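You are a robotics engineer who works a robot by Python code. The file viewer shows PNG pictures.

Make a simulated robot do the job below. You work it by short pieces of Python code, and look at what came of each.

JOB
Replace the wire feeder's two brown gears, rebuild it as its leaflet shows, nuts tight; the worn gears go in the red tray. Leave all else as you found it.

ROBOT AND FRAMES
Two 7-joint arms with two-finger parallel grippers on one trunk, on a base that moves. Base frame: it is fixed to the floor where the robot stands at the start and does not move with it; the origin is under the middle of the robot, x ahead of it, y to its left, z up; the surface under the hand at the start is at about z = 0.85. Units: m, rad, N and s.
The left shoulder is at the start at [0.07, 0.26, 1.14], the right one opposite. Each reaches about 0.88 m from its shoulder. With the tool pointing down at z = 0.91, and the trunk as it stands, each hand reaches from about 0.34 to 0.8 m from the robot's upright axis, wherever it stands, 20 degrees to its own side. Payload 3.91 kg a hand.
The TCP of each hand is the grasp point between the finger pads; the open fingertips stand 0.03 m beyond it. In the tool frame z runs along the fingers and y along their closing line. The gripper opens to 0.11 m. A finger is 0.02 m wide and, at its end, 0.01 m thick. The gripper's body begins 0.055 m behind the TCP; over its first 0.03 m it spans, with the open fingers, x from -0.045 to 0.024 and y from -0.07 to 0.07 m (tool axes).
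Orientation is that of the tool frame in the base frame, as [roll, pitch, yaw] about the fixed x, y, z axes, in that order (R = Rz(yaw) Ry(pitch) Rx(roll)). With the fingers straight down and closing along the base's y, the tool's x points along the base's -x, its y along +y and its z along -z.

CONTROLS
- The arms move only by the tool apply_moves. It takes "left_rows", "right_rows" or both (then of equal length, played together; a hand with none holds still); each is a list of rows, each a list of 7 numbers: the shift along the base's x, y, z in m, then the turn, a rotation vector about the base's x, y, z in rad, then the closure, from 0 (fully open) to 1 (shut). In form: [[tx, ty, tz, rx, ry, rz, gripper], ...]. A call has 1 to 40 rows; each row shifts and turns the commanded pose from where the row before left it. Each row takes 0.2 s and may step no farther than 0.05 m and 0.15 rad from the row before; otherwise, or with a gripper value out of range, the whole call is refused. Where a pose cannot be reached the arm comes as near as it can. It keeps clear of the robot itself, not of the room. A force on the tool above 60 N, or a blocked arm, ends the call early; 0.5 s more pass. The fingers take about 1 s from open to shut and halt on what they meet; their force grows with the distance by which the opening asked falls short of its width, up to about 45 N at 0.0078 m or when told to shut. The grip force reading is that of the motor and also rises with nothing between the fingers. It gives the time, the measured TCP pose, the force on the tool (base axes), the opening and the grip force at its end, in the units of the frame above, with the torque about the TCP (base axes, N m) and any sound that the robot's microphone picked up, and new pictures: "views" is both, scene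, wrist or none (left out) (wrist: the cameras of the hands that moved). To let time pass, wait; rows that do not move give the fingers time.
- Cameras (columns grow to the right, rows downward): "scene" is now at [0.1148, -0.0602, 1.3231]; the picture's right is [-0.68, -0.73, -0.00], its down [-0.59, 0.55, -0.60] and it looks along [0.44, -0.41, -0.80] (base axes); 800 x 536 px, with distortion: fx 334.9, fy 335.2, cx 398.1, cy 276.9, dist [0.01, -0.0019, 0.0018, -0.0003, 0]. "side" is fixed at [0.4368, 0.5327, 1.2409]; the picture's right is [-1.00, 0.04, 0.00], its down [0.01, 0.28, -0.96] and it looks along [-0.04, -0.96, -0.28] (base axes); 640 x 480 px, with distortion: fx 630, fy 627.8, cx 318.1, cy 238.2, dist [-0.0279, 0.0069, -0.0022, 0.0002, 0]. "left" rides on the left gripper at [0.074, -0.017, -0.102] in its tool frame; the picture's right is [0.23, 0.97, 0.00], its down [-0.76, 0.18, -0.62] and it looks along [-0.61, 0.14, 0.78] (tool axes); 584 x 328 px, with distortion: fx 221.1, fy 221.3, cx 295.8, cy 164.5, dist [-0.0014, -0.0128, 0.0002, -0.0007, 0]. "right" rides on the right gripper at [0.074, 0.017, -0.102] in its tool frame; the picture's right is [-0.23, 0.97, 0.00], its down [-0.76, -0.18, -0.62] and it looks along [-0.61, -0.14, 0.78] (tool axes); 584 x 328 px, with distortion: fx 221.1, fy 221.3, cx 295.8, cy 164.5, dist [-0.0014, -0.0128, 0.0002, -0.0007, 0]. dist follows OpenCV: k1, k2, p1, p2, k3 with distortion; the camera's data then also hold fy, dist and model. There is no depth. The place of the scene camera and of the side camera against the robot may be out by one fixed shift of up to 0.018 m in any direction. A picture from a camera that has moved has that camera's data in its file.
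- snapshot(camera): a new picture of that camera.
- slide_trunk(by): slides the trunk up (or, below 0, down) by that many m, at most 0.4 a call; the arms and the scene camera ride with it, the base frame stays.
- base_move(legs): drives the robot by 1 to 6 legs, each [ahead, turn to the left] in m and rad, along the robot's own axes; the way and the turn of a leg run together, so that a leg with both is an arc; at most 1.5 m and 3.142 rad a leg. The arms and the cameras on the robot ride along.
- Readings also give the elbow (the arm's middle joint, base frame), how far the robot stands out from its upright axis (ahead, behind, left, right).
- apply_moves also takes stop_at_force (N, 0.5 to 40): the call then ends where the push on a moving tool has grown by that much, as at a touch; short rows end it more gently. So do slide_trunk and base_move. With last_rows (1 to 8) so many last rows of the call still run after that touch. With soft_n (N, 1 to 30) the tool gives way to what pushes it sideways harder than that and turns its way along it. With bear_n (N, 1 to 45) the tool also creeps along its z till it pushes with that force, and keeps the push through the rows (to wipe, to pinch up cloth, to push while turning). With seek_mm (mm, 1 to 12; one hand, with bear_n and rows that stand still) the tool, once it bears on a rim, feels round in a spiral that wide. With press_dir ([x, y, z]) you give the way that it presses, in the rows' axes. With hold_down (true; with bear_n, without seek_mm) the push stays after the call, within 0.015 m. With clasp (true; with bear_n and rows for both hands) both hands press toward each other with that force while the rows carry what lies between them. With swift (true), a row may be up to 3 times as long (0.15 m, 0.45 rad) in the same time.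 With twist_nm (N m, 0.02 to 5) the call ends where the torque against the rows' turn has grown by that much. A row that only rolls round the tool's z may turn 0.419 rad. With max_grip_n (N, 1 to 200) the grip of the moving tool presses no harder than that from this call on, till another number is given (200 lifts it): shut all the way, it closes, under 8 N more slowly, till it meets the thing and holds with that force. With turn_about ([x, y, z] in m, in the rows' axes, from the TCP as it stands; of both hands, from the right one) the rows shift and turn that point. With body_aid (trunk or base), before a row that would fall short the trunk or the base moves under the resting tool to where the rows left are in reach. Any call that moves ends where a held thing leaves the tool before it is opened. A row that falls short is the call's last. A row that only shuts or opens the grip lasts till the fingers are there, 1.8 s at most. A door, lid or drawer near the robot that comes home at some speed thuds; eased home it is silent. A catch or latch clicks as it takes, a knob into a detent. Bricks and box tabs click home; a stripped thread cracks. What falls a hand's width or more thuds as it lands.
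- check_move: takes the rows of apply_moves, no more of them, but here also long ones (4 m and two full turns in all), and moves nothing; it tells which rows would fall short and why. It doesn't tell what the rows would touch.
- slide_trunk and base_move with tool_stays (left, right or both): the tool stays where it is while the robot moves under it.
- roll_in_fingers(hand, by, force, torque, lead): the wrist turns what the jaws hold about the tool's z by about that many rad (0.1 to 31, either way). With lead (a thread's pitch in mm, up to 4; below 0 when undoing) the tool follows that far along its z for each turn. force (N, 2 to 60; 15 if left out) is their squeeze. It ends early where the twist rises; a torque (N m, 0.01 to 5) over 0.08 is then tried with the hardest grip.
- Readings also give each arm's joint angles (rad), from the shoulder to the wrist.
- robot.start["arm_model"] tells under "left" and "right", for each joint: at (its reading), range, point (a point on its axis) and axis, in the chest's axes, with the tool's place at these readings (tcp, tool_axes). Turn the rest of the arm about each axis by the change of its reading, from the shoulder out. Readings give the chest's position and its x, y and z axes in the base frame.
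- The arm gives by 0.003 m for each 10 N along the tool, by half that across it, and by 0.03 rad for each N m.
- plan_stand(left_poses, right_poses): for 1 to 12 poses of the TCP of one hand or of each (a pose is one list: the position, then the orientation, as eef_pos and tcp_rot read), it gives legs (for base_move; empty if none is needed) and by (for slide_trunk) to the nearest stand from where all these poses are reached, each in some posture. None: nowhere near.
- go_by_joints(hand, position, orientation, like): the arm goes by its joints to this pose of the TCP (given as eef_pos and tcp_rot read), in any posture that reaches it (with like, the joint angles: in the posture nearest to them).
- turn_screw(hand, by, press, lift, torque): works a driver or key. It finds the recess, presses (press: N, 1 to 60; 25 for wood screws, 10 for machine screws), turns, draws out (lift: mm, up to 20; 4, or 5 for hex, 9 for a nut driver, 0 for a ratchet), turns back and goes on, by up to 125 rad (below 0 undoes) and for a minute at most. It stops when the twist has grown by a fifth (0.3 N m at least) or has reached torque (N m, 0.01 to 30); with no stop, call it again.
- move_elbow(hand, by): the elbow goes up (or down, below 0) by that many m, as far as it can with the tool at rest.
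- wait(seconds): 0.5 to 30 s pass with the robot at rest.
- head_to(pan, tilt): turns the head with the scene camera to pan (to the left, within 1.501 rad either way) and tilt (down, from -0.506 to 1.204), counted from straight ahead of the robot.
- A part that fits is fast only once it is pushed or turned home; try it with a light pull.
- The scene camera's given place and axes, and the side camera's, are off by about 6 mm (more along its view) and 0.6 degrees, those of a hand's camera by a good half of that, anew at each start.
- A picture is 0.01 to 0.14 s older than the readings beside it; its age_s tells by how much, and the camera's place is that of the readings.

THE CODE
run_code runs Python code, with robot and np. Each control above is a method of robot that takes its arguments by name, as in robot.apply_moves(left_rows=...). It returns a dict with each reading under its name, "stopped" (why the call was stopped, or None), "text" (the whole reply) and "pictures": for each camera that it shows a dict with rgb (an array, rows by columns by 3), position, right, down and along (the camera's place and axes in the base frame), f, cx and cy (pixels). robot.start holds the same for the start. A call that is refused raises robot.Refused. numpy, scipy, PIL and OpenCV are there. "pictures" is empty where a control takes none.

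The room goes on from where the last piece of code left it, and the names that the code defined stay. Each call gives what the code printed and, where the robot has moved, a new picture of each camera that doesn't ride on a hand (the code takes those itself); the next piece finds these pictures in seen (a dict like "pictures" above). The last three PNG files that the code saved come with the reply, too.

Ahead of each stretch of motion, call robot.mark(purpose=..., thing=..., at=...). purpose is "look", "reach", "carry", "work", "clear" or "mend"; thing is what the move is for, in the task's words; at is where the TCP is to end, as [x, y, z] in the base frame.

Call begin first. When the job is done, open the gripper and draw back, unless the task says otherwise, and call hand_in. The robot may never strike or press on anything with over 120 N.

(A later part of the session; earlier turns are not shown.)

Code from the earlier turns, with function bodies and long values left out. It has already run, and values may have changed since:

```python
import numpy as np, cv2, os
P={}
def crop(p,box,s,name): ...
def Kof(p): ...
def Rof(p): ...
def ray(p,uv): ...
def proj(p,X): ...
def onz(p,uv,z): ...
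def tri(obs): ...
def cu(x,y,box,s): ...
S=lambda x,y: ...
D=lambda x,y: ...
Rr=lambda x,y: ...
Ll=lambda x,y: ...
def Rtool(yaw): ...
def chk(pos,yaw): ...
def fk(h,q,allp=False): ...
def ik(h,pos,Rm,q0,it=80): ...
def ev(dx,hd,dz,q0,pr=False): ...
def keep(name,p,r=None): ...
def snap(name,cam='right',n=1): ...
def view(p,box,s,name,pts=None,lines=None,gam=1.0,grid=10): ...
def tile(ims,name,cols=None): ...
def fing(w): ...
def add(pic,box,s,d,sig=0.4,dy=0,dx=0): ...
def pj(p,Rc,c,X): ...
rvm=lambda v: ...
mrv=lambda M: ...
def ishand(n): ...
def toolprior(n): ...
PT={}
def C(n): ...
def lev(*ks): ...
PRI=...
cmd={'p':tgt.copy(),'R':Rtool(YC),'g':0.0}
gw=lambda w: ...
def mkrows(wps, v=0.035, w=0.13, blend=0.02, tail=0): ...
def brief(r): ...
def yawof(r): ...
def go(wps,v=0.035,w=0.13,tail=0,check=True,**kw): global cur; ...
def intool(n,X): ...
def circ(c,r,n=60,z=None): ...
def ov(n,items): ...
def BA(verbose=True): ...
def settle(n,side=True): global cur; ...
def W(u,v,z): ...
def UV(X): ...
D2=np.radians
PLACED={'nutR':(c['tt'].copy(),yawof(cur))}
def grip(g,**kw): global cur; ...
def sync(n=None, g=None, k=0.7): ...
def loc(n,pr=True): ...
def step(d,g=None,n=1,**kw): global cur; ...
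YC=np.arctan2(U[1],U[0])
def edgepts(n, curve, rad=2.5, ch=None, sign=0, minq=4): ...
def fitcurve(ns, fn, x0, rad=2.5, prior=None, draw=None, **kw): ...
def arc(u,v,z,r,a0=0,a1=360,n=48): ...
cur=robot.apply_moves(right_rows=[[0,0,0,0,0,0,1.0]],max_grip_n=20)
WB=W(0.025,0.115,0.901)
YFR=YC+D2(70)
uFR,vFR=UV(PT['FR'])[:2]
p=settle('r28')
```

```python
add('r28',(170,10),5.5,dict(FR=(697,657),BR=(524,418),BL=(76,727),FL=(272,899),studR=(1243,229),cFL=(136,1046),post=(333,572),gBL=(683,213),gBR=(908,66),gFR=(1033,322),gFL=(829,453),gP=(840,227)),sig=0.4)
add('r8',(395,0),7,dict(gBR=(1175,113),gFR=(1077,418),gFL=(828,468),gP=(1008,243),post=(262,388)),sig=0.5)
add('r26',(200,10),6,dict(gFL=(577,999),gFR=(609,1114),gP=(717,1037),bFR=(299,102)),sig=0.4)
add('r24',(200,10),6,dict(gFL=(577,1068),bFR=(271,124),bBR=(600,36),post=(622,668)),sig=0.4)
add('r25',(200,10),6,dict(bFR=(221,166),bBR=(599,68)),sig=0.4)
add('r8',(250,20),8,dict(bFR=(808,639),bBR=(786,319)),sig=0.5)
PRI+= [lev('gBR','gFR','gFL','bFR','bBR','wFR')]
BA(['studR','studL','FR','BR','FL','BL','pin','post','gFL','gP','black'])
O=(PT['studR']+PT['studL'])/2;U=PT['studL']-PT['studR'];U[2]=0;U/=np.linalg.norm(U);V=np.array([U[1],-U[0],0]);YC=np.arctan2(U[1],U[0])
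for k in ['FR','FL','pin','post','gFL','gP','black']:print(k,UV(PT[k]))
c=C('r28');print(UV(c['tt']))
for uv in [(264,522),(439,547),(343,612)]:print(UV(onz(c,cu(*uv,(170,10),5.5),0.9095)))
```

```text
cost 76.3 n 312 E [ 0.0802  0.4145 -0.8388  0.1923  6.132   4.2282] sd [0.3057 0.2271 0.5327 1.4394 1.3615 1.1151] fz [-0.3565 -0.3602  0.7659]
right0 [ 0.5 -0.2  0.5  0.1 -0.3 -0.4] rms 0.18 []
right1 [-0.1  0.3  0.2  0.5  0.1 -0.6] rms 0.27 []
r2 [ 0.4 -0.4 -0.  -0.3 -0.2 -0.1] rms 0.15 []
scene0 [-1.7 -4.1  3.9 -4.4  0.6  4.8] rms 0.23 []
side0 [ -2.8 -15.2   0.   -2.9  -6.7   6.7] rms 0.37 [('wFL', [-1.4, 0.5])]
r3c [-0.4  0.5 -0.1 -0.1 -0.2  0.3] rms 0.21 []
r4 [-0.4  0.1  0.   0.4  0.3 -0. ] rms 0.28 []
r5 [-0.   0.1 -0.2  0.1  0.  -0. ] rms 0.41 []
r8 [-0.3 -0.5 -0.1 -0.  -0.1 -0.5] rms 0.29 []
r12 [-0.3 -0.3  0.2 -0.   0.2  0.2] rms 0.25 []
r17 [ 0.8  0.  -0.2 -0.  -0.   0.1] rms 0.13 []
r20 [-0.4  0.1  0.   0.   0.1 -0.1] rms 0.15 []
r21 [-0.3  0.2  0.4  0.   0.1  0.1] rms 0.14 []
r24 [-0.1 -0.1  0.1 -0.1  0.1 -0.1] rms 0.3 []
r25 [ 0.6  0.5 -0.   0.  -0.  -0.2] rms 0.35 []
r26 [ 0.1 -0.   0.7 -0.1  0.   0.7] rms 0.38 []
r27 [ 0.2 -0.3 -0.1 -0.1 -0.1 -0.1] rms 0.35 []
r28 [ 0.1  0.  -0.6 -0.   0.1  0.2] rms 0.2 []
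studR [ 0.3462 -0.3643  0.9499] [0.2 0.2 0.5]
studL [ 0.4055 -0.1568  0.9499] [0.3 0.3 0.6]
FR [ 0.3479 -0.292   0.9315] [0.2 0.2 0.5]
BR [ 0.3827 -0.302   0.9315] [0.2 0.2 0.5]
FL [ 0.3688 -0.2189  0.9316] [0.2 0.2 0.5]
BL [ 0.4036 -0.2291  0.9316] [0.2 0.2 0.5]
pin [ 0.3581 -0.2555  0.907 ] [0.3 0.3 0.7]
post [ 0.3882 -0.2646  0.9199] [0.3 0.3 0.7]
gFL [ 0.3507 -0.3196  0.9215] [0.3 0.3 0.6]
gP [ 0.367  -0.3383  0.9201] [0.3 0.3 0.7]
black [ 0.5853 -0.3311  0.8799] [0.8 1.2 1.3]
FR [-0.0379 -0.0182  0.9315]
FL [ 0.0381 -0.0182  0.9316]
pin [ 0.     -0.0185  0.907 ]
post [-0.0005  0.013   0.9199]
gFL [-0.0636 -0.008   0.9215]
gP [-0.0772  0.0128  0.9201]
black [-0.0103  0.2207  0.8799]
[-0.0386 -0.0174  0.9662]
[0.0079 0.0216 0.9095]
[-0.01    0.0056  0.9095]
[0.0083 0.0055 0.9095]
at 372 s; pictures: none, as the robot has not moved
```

```python
cmd['p']=c['tt'].copy();uFR,vFR=UV(PT['FR'])[:2];uFL,vFL=UV(PT['FL'])[:2]
go([(W(uFR,vFR,0.955),None,None),(W(uFR,vFR,0.9415),None,None)],v=0.012)
cur=robot.apply_moves(right_rows=[[0,0,0,0,0,0,1.0]],max_grip_n=20);cmd['g']=1.0;brief(cur)
p=settle('r29');brief(cur)
view(p,(170,10,400,210),5.5,'a.png',pts=[proj(C('r29'),PT[k]) for k in PT],gam=.7)
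RR=W(-0.04,0.115,0.9)
robot.mark(purpose='carry',thing='right red roller to the mat',at=RR.tolist())
go([(cmd['p']+[0,0,0.036],None,None)],v=0.005,stop_at_force=8)
p=settle('r30');brief(cur)
view(p,(170,10,400,210),5.5,'b.png',pts=[proj(C('r30'),PT[k]) for k in PT],gam=.7)
view(P['side_r30'],(295,255,385,375),9,'c.png',gam=.7)
```

```text
t 373.1 stop None p [0.3472, -0.2916, 0.9402] yaw 144.0 tilt [0.003 0.   ] F [0.4, -0.3, -0.5] T [0.02, -0.03, 0.01] w 0.0422 gf 0.0 q [1.461, 0.791, -2.046, 2.274, -1.18, -0.412, 0.478]
  > right joints allow a turn about the tool's z of: [2.443, -3.491]
t 373.9 stop None p [0.3468, -0.2916, 0.9405] yaw 144.0 tilt [0.001 0.001] F [0.4, 0.1, -0.5] T [-0.02, 0.0, -0.02] w 0.0348 gf 16.8 q [1.461, 0.791, -2.046, 2.278, -1.182, -0.41, 0.482]
  > right joints allow a turn about the tool's z of: [2.443, -3.491]
t 374.4 stop None p [0.3468, -0.2915, 0.9406] yaw 144.0 tilt [0.001 0.001] F [0.6, 0.7, -0.4] T [0.03, 0.0, -0.01] w 0.0349 gf 16.3 q [1.461, 0.791, -2.046, 2.278, -1.182, -0.41, 0.482]
t 376.5 stop None p [0.3472, -0.2919, 0.9775] yaw 143.9 tilt [0.001 0.001] F [-0.5, -0.1, 0.0] T [0.01, 0.02, 0.01] w 0.0349 gf 16.2 q [1.548, 0.796, -2.019, 2.358, -1.241, -0.337, 0.567]
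  > right joints allow a turn about the tool's z of: [2.443, -3.491]
t 377.0 stop None p [0.3472, -0.292, 0.9772] yaw 144.0 tilt [0.001 0.001] F [0.2, -0.2, -1.2] T [0.01, 0.0, 0.03] w 0.0349 gf 16.6 q [1.548, 0.796, -2.019, 2.358, -1.241, -0.337, 0.567]
at 377 s; pictures: scene, side, a.png, b.png, c.png
```

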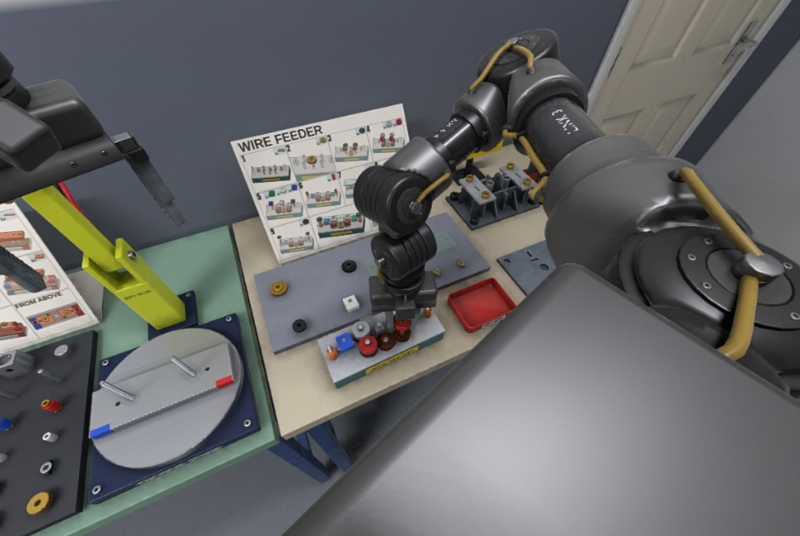

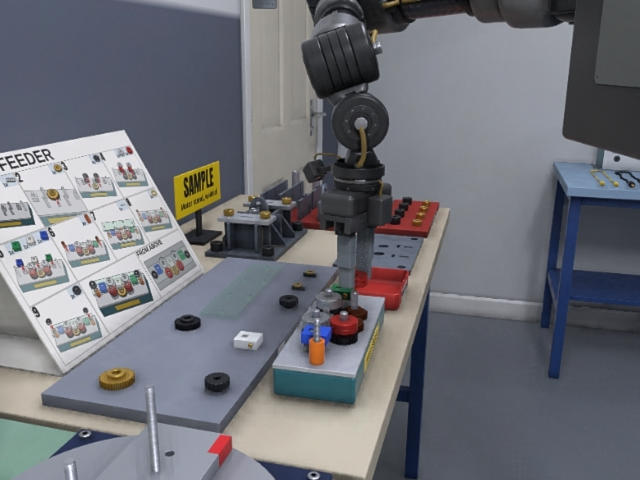

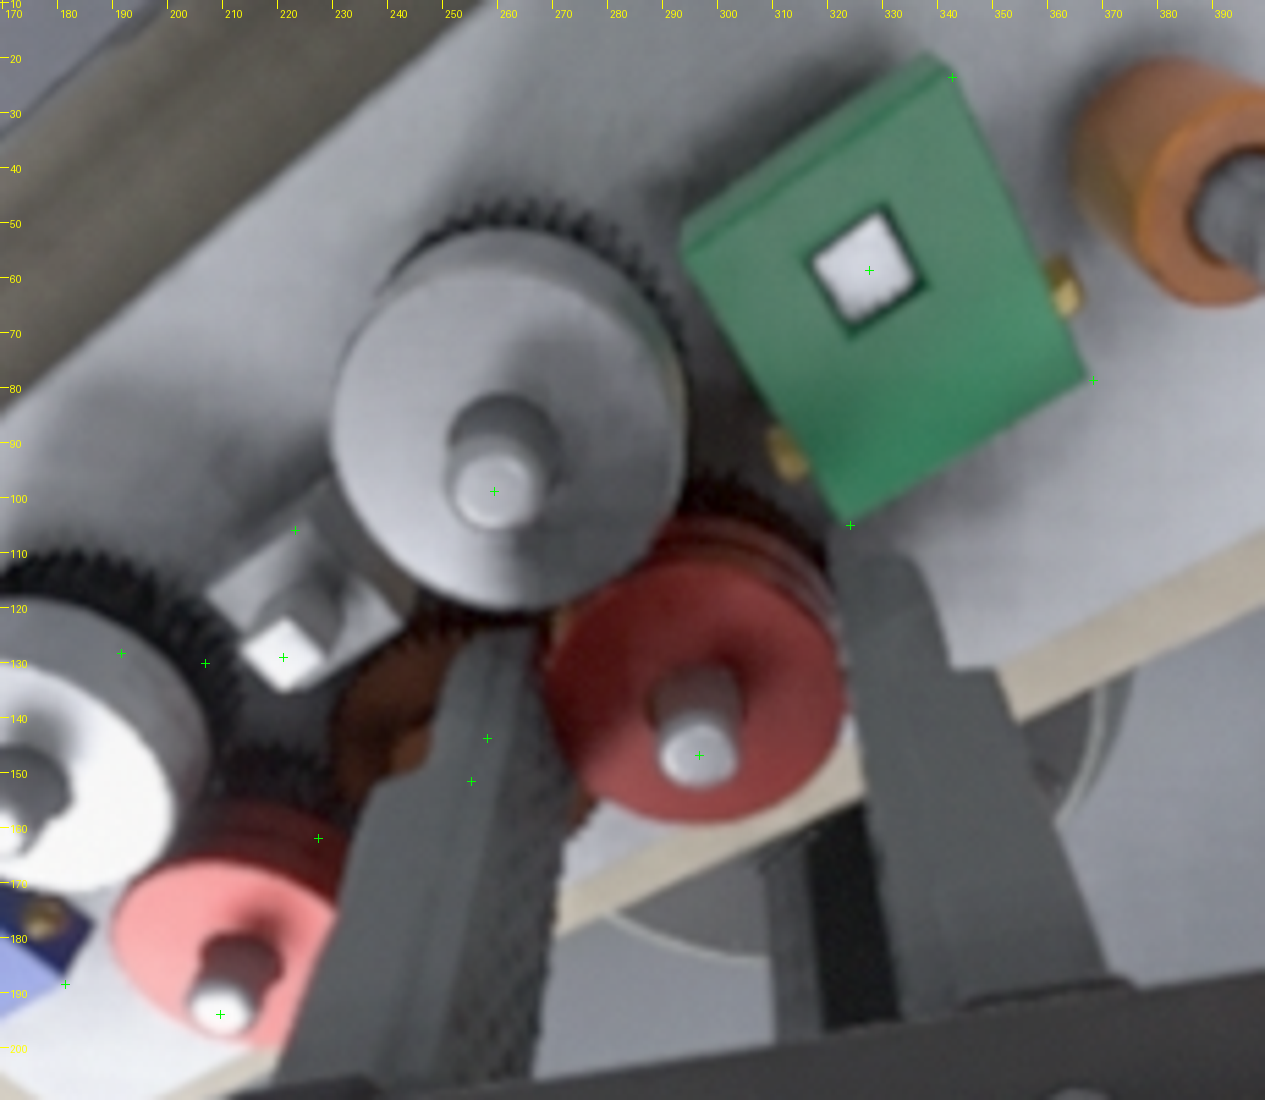

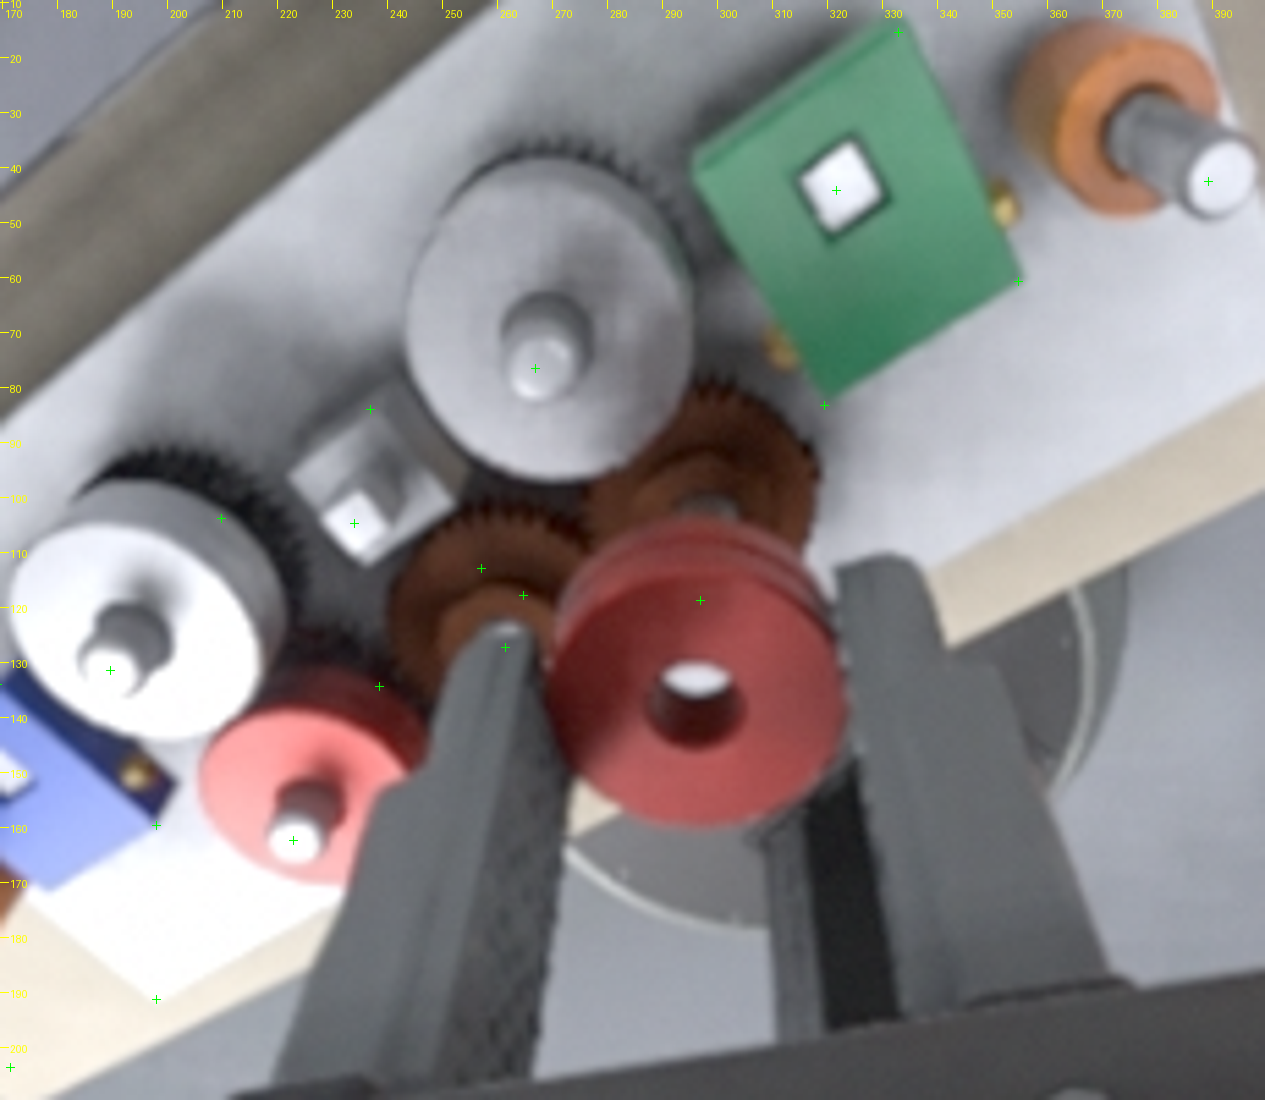

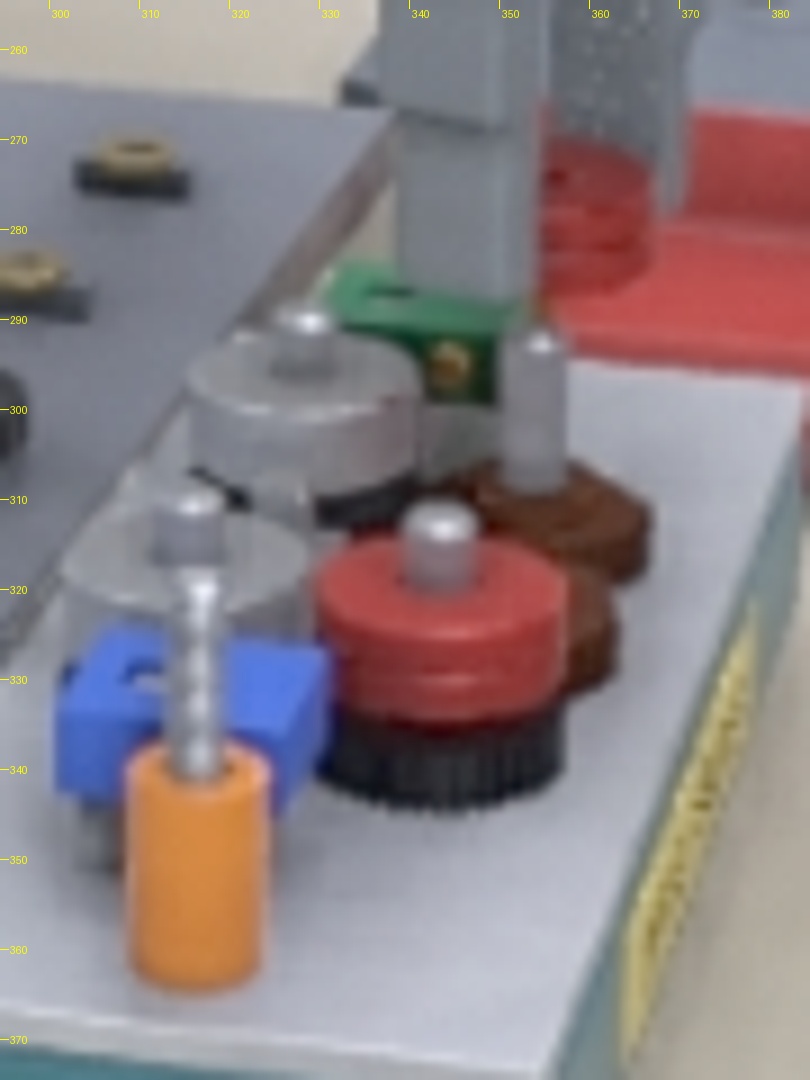

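```python
add('r29',(170,10),5.5,dict(FR=(697,757),BR=(493,492),FL=(219,1012),post=(283,655),gBL=(682,261),gBR=(953,75),gFR=(1091,375),gFL=(847,523),gP=(865,267)),sig=0.4);loc('r29')
add('r30',(170,10),5.5,dict(BR=(538,370),FL=(295,840),BL=(111,672),post=(356,523),gBL=(692,178),gBR=(906,30),gFR=(1024,277),gFL=(829,402),gP=(841,186),studR=(1221,176)),sig=0.4);loc('r30')
cmd['p']=C('r30')['tt'].copy()
go([(W(-0.04,0.04,0.98),None,None),(W(-0.04,0.105,0.95),None,None),(W(-0.04,0.115,0.925),None,None),(W(-0.04,0.115,0.904),None,None)],v=0.03)
go([(W(-0.04,0.115,0.894),None,None)],v=0.0015,stop_at_force=3)
p=settle('r31');brief(cur)
view(p,(0,0,584,230),2.5,'a.png',gam=.8,pts=[proj(C('r31'),PT[k]) for k in PT])
view(P['side_r31'],(210,270,310,370),8,'b.png',gam=.8)
```

```text
r29 d [-0.3 -0.   0.1  0.   0.1 -0.1] res {'FR': [0.2, -0.6], 'BR': [-0.2, -0.5], 'FL': [0.0, 0.1], 'post': [-0.2, 0.1], 'gBR': [-0.5, -0.1], 'gFR': [0.0, 0.6], 'gFL': [0.3, 0.1], 'gP': [0.4, 0.2]} tt [ 0.3477 -0.2916  0.9413] cmd [ 0.3479 -0.292   0.9775]
r30 d [ 0.1  0.7 -0.8  0.   0.1 -0.2] res {'BR': [0.2, -0.7], 'FL': [0.0, 0.3], 'BL': [-0.0, -0.4], 'post': [0.2, -0.1], 'gBR': [-0.2, -0.4], 'gFR': [0.1, 0.2], 'gFL': [-0.0, 0.3], 'gP': [0.2, 0.1], 'studR': [-0.6, 0.2]} tt [ 0.3477 -0.2908  0.9773] cmd [ 0.3479 -0.292   0.9775]
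t 379.0 stop None p [0.4743, -0.3313, 0.9051] yaw 144.0 tilt [0.003 0.   ] F [-0.2, -0.1, -1.0] T [-0.01, -0.01, 0.05] w 0.0349 gf 16.4 q [1.417, 0.749, -2.009, 1.717, -1.045, -0.188, 0.0]
  > right joints allow a turn about the tool's z of: [3.142, -3.142]
t 381.1 stop stopped in row 8 (right hand): the force on the tool changed by as much as was asked; the commanded pose now lies on the row's line, as far along as the tool got p [0.4756, -0.3312, 0.8982] yaw 144.0 tilt [0.001 0.001] F [-0.6, 0.9, 0.4] T [0.04, 0.01, 0.0] w 0.0349 gf 16.2 q [1.403, 0.744, -2.009, 1.702, -1.035, -0.192, -0.009]
  > right joints allow a turn about the tool's z of: [3.142, -3.142]
  > stopped in row 8 (right hand): the force on the tool changed by as much as was asked; the commanded pose now lies on the row's line, as far along as the tool got
t 381.7 stop None p [0.4756, -0.3312, 0.8982] yaw 144.0 tilt [0.003 0.   ] F [-0.3, -0.4, 0.9] T [0.02, -0.03, 0.0] w 0.0349 gf 16.3 q [1.403, 0.744, -2.009, 1.702, -1.035, -0.192, -0.009]
at 382 s; pictures: scene, side, a.png, b.png
```

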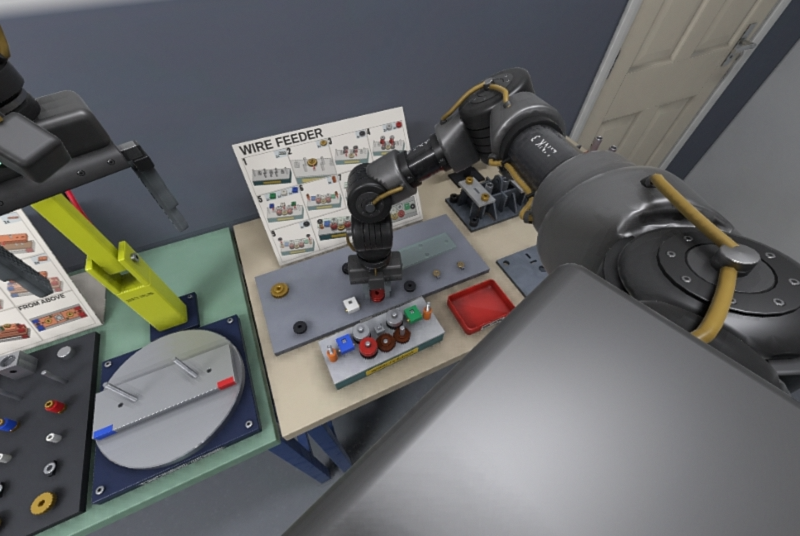

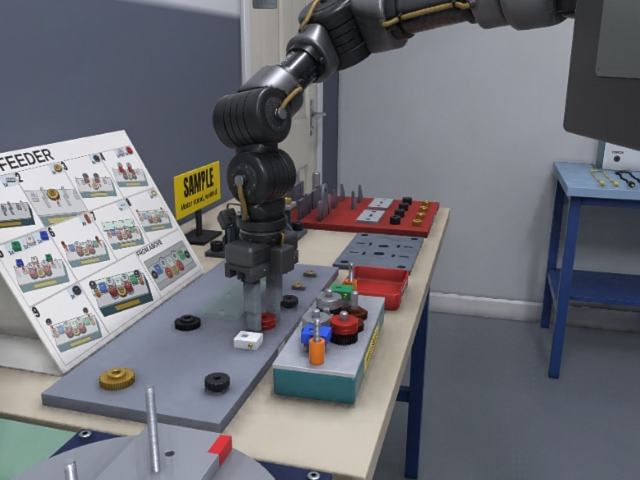

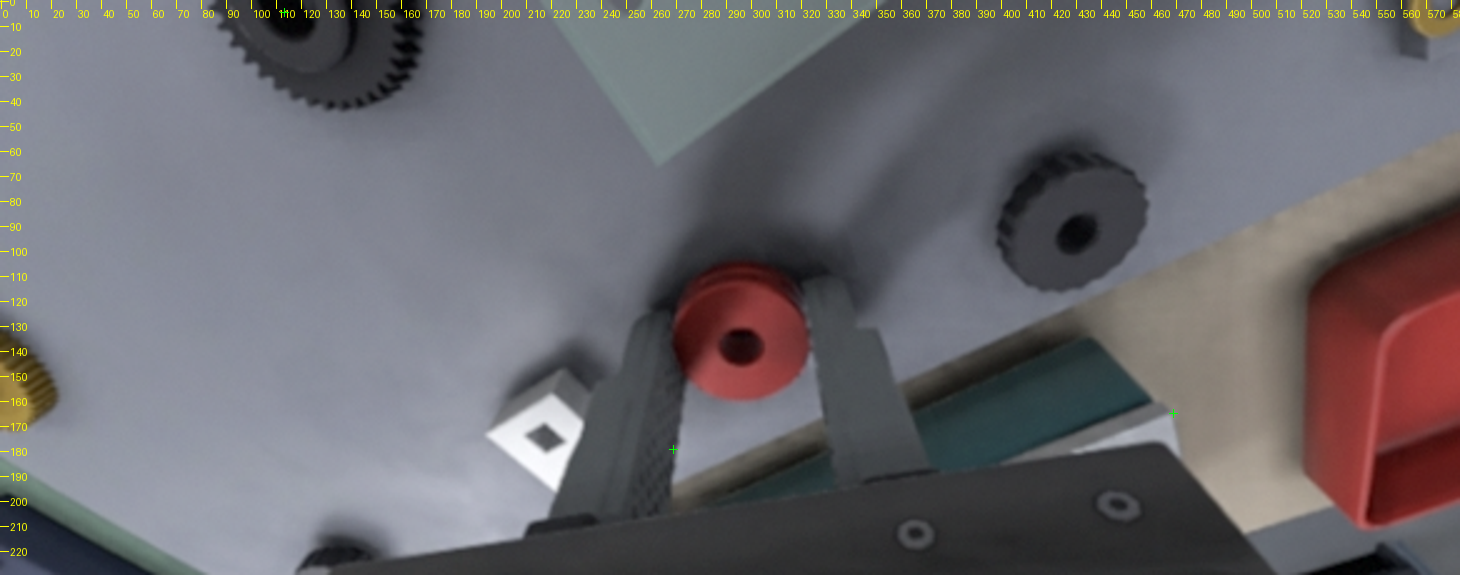

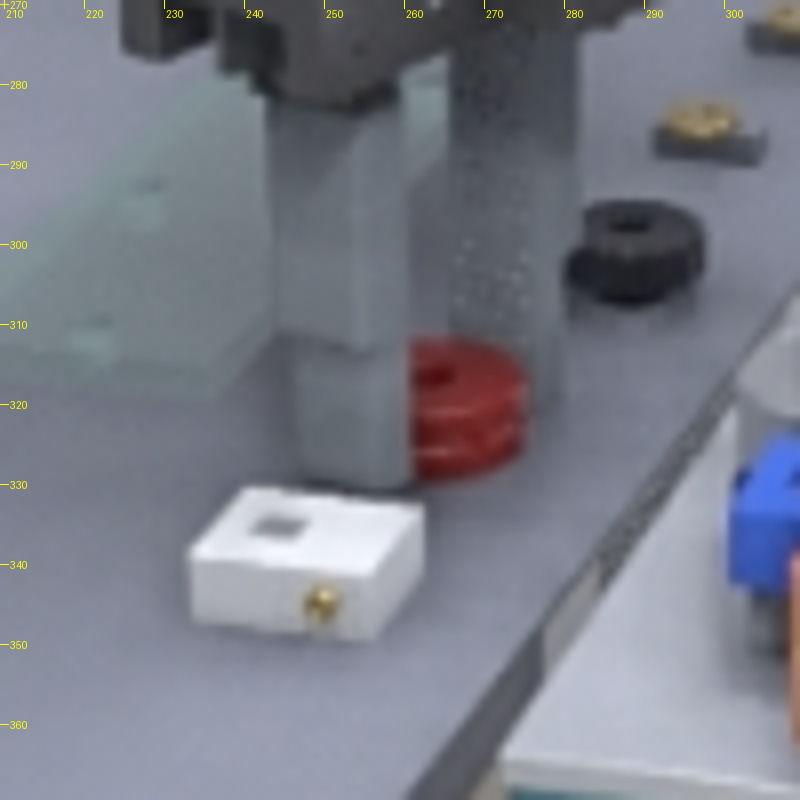

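```python
sync('r31',k=0);PLACED['rollR']=(cmd['p'].copy(),yawof(cur))
robot.mark(purpose='clear',thing='right red roller',at=[*RR[:2],0.93])
grip(gw(0.044))
robot.mark(purpose='reach',thing='brown gear on the right front axle',at=W(uFR,vFR,0.936).tolist())
go([(cmd['p']+[0,0,0.022],None,None),(W(-0.04,0.095,0.965),None,gw(0.04)),(W(uFR,0.01,0.982),None,gw(0.026)),(W(uFR,vFR,0.972),YFR,None),(W(uFR,vFR,0.946),None,None)],v=0.03)
p=settle('r32');brief(cur)
view(p,(200,40,380,210),7,'a.png',pts=[proj(C('r32'),PT[k]) for k in PT],gam=.55)
view(P['side_r32'],(295,255,385,375),9,'c.png',gam=.7)
```

```text
t 382.4 stop None p [0.4759, -0.3315, 0.8978] yaw 144.0 tilt [0.001 0.001] F [0.2, 0.8, 0.1] T [-0.03, 0.05, 0.0] w 0.046 gf 0.1 q [1.403, 0.744, -2.009, 1.7, -1.033, -0.192, -0.01]
  > right joints allow a turn about the tool's z of: [3.142, -3.142]
t 384.9 stop None p [0.3469, -0.2923, 0.9448] yaw 143.8 tilt [0.001 0.006] F [-0.9, -0.1, 0.0] T [-0.03, 0.01, 0.02] w 0.026 gf 0.0 q [1.456, 0.808, -2.011, 2.29, -1.208, -0.398, 0.483]
  > right joints allow a turn about the tool's z of: [2.443, -3.491]
t 385.4 stop None p [0.3469, -0.2924, 0.9448] yaw 143.8 tilt [0.001 0.006] F [-1.3, 0.4, -0.7] T [0.0, 0.0, -0.04] w 0.026 gf 0.1 q [1.456, 0.808, -2.011, 2.29, -1.208, -0.398, 0.483]
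at 385 s; pictures: scene, side, a.png, c.png
```

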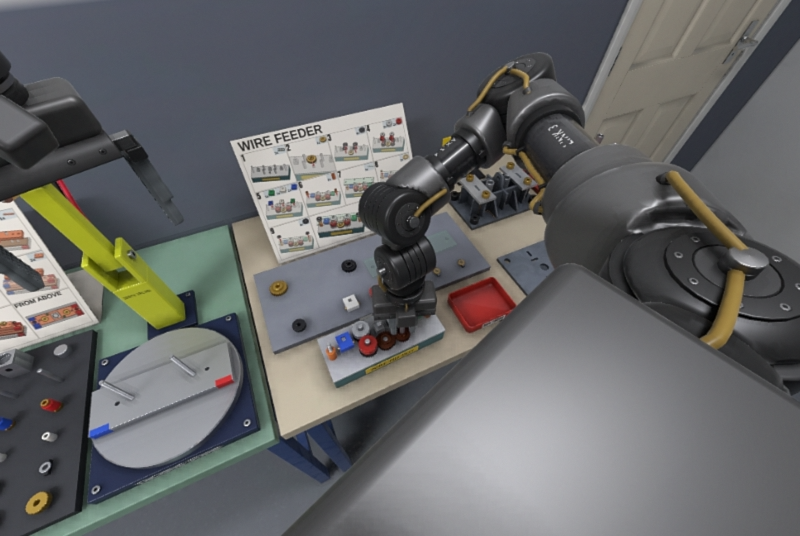

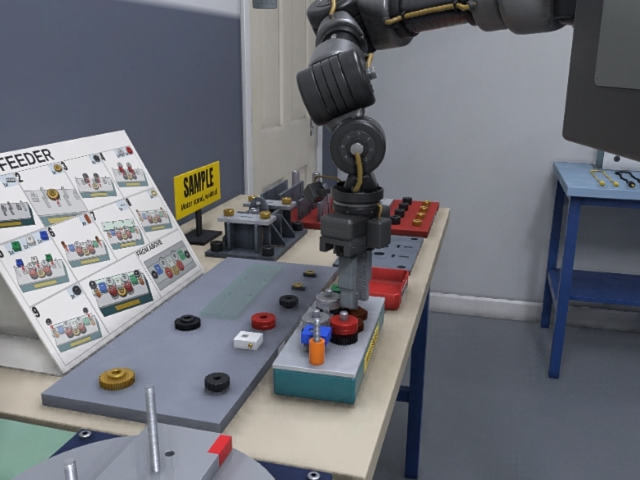

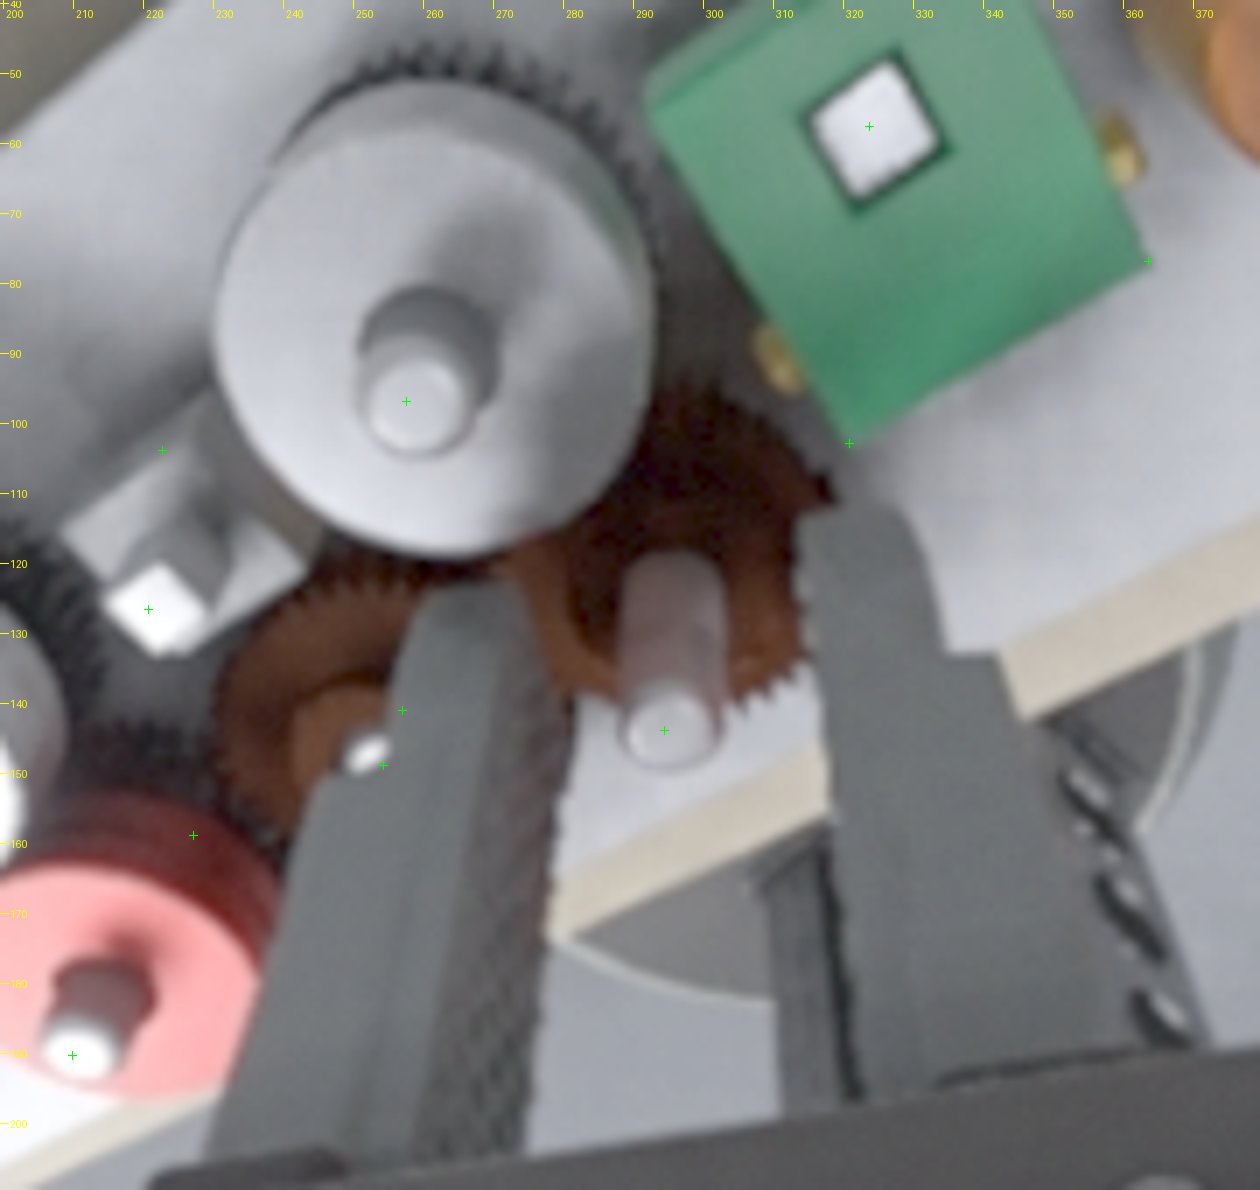

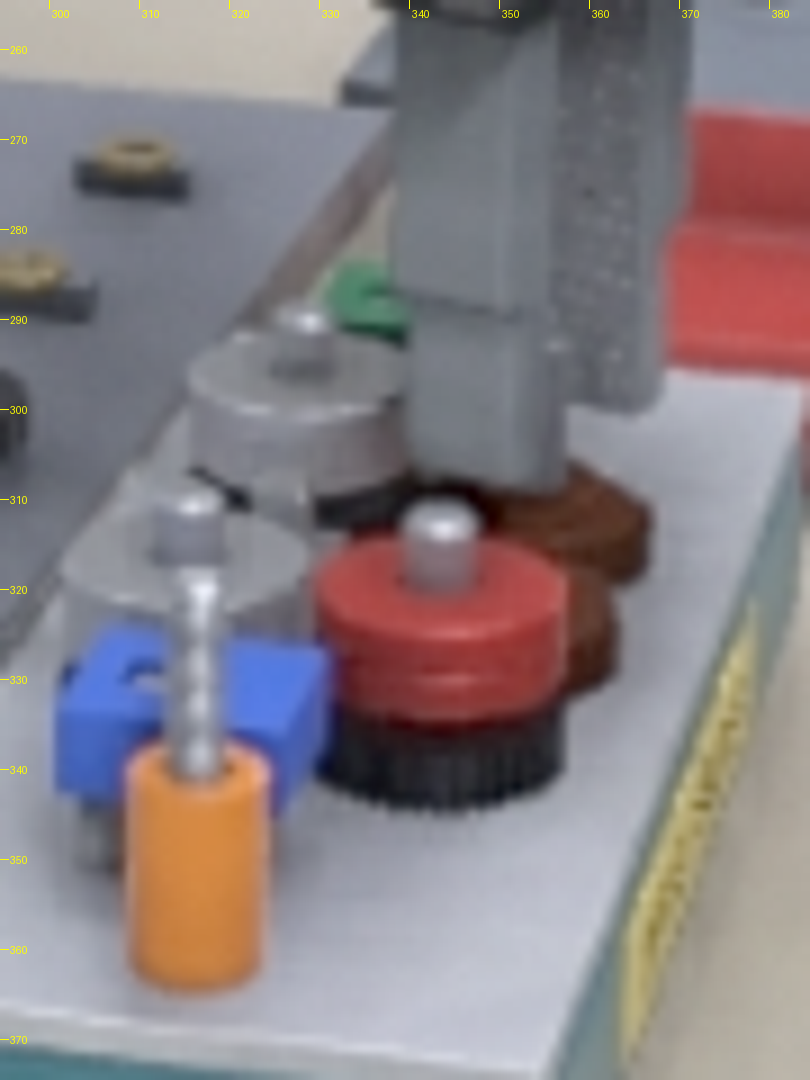

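```python
add('r32',(200,40),7,dict(FR=(669,735),BR=(414,409),FL=(78,1056),post=(157,609),gBL=(645,112),gFR=(1153,260),gFL=(854,449),gP=(876,131)),sig=0.4);loc('r32')
cmd['p']=C('r32')['tt'].copy();print(UV(cmd['p']))
go([(W(uFR,vFR,0.940),None,None),(W(uFR,vFR,0.931),None,None)],v=0.0018,stop_at_force=3)
zt=cur['right_eef_pos'][2];cmd['p']=W(uFR,vFR,zt)
cur=robot.apply_moves(right_rows=[[0,0,0.0002,0,0,0,gw(0.024)],[0,0,0,0,0,0,1.0]],max_grip_n=18);cmd['g']=1.0;brief(cur)
p=settle('r33');brief(cur)
view(p,(200,40,380,210),7,'a.png',pts=[proj(C('r33'),PT[k]) for k in PT],gam=.55)
```

```text
r32 d [ 0.6  0.   0.1  0.1 -0.   0. ] res {'FR': [0.1, -0.3], 'BR': [-0.1, -0.5], 'FL': [0.0, 0.1], 'post': [-0.3, 0.5], 'gFR': [0.1, 0.8], 'gFL': [0.1, -0.3], 'gP': [-0.1, 0.0]} tt [ 0.3477 -0.2929  0.9454] cmd [ 0.3479 -0.292   0.946 ]
[-0.0388 -0.0182  0.9454]
t 387.9 stop stopped in row 10 (right hand): the force on the tool changed by as much as was asked; the commanded pose now lies on the row's line, as far along as the tool got p [0.3484, -0.2918, 0.9336] yaw 143.9 tilt [0.001 0.006] F [0.0, -0.2, 0.4] T [-0.01, 0.02, 0.01] w 0.026 gf 0.1 q [1.424, 0.801, -2.011, 2.258, -1.19, -0.419, 0.457]
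  > right joints allow a turn about the tool's z of: [2.443, -3.316]
  > stopped in row 10 (right hand): the force on the tool changed by as much as was asked; the commanded pose now lies on the row's line, as far along as the tool got
t 388.9 stop None p [0.3479, -0.2917, 0.9336] yaw 143.9 tilt [-0.     0.003] F [-1.4, -1.7, 0.1] T [-0.03, 0.03, 0.02] w 0.0211 gf 14.0 q [1.424, 0.799, -2.011, 2.258, -1.192, -0.417, 0.461]
  > right joints allow a turn about the tool's z of: [2.443, -3.316]
t 389.4 stop None p [0.348, -0.2916, 0.9336] yaw 143.9 tilt [-0.     0.003] F [-1.5, -1.4, 0.6] T [-0.03, 0.04, 0.0] w 0.0211 gf 17.8 q [1.424, 0.798, -2.011, 2.258, -1.194, -0.415, 0.461]
at 389 s; pictures: scene, side, a.png
```

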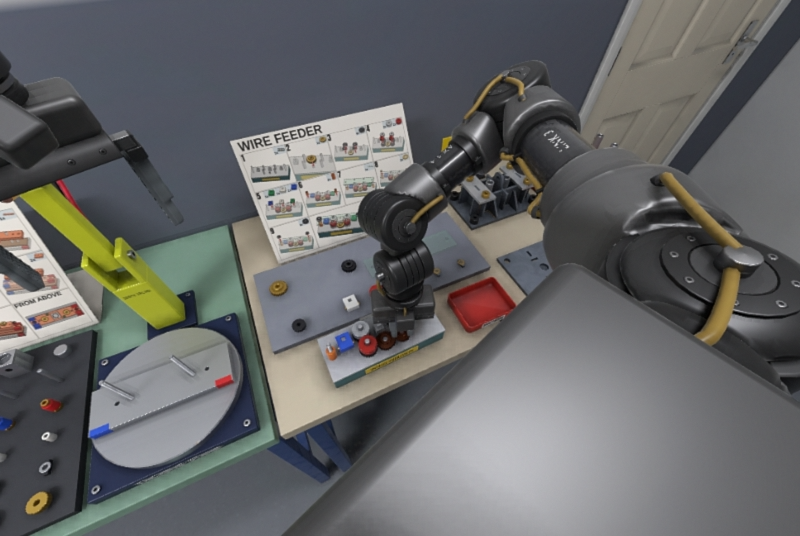

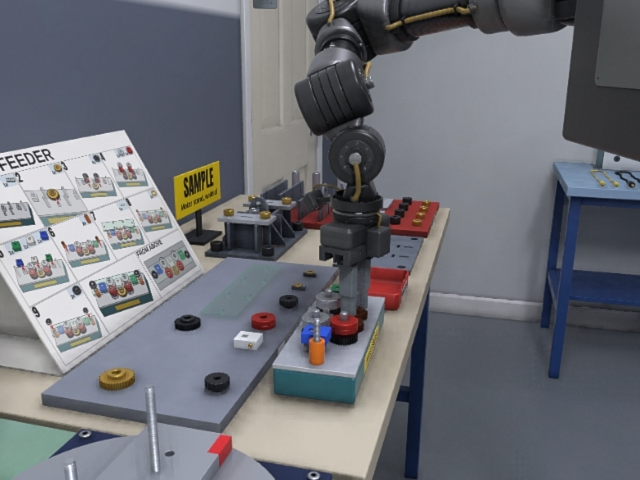

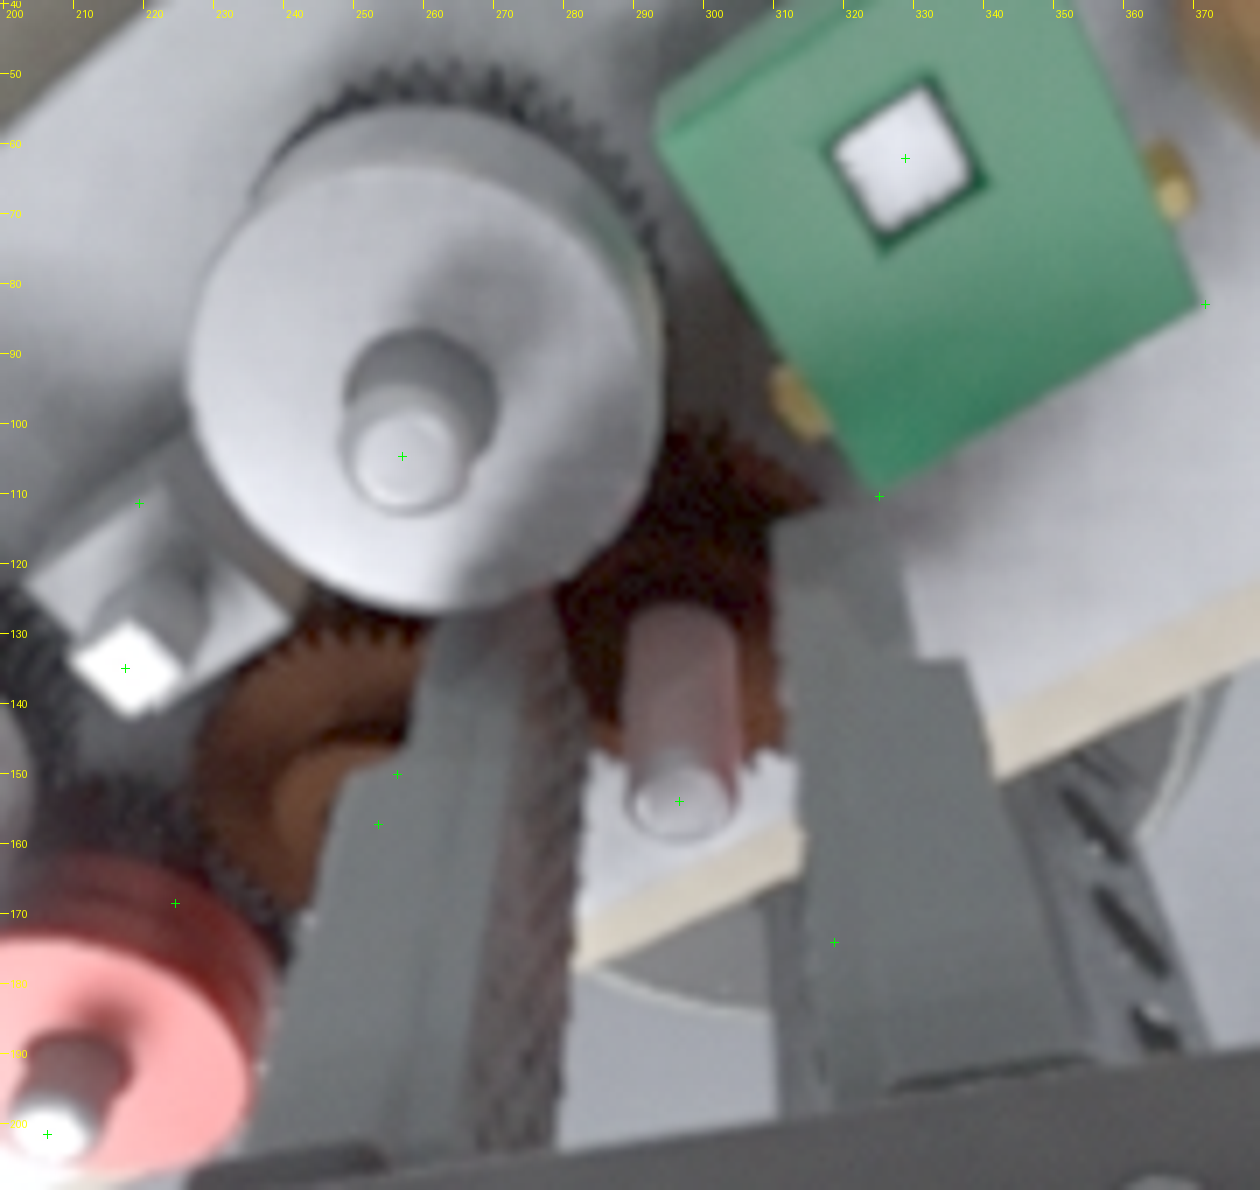

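```python
add('r33',(200,40),7,dict(FR=(682,806),BR=(407,464),FL=(48,1137),post=(128,667),gBL=(654,144),gFR=(1204,304),gFL=(879,495),gP=(902,160)),sig=0.4);loc('r33')
TR=onz(C('scene0'),(503,248),0.858);print(TR,UV(TR))
robot.mark(purpose='carry',thing='worn brown gear to the red tray',at=[TR[0],TR[1],0.90])
go([(cmd['p']+[-0.00025,-0.0003,0.001],None,None),(cmd['p']+[-0.00025,-0.0003,0.011],None,None)],v=0.002,stop_at_force=4)
p=settle('r34');brief(cur)
view(p,(200,40,380,210),7,'a.png',pts=[proj(C('r34'),PT[k]) for k in PT],gam=.55)
tile([view(P[n],(305,275,375,335),9,None,gam=.7) for n in ['side_r33','side_r34']],'b.png')
```

```text
r33 d [ 0.1 -0.1  0.1 -0.2  0.1 -0.4] res {'FR': [-0.3, -0.5], 'BR': [-0.6, -0.9], 'FL': [0.1, -0.3], 'post': [-0.1, 0.4], 'gFR': [0.2, 0.2], 'gFL': [0.1, 0.4], 'gP': [0.5, 0.1]} tt [ 0.348  -0.2917  0.9337] cmd [ 0.3479 -0.292   0.9336]
[ 0.2893 -0.4951  0.858 ] [-0.2492 -0.0188  0.858 ]
t 391.3 stop None p [0.3479, -0.2917, 0.945] yaw 143.9 tilt [-0.     0.003] F [0.2, 0.0, -0.8] T [-0.02, 0.0, -0.01] w 0.0209 gf 16.9 q [1.45, 0.803, -2.004, 2.286, -1.215, -0.396, 0.487]
  > right joints allow a turn about the tool's z of: [2.443, -3.491]
t 391.8 stop None p [0.3479, -0.2917, 0.945] yaw 143.9 tilt [-0.     0.003] F [-0.8, 0.0, -0.7] T [0.02, -0.01, -0.03] w 0.0209 gf 16.7 q [1.45, 0.805, -2.004, 2.286, -1.213, -0.396, 0.487]
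at 392 s; pictures: scene, side, a.png, b.png
```

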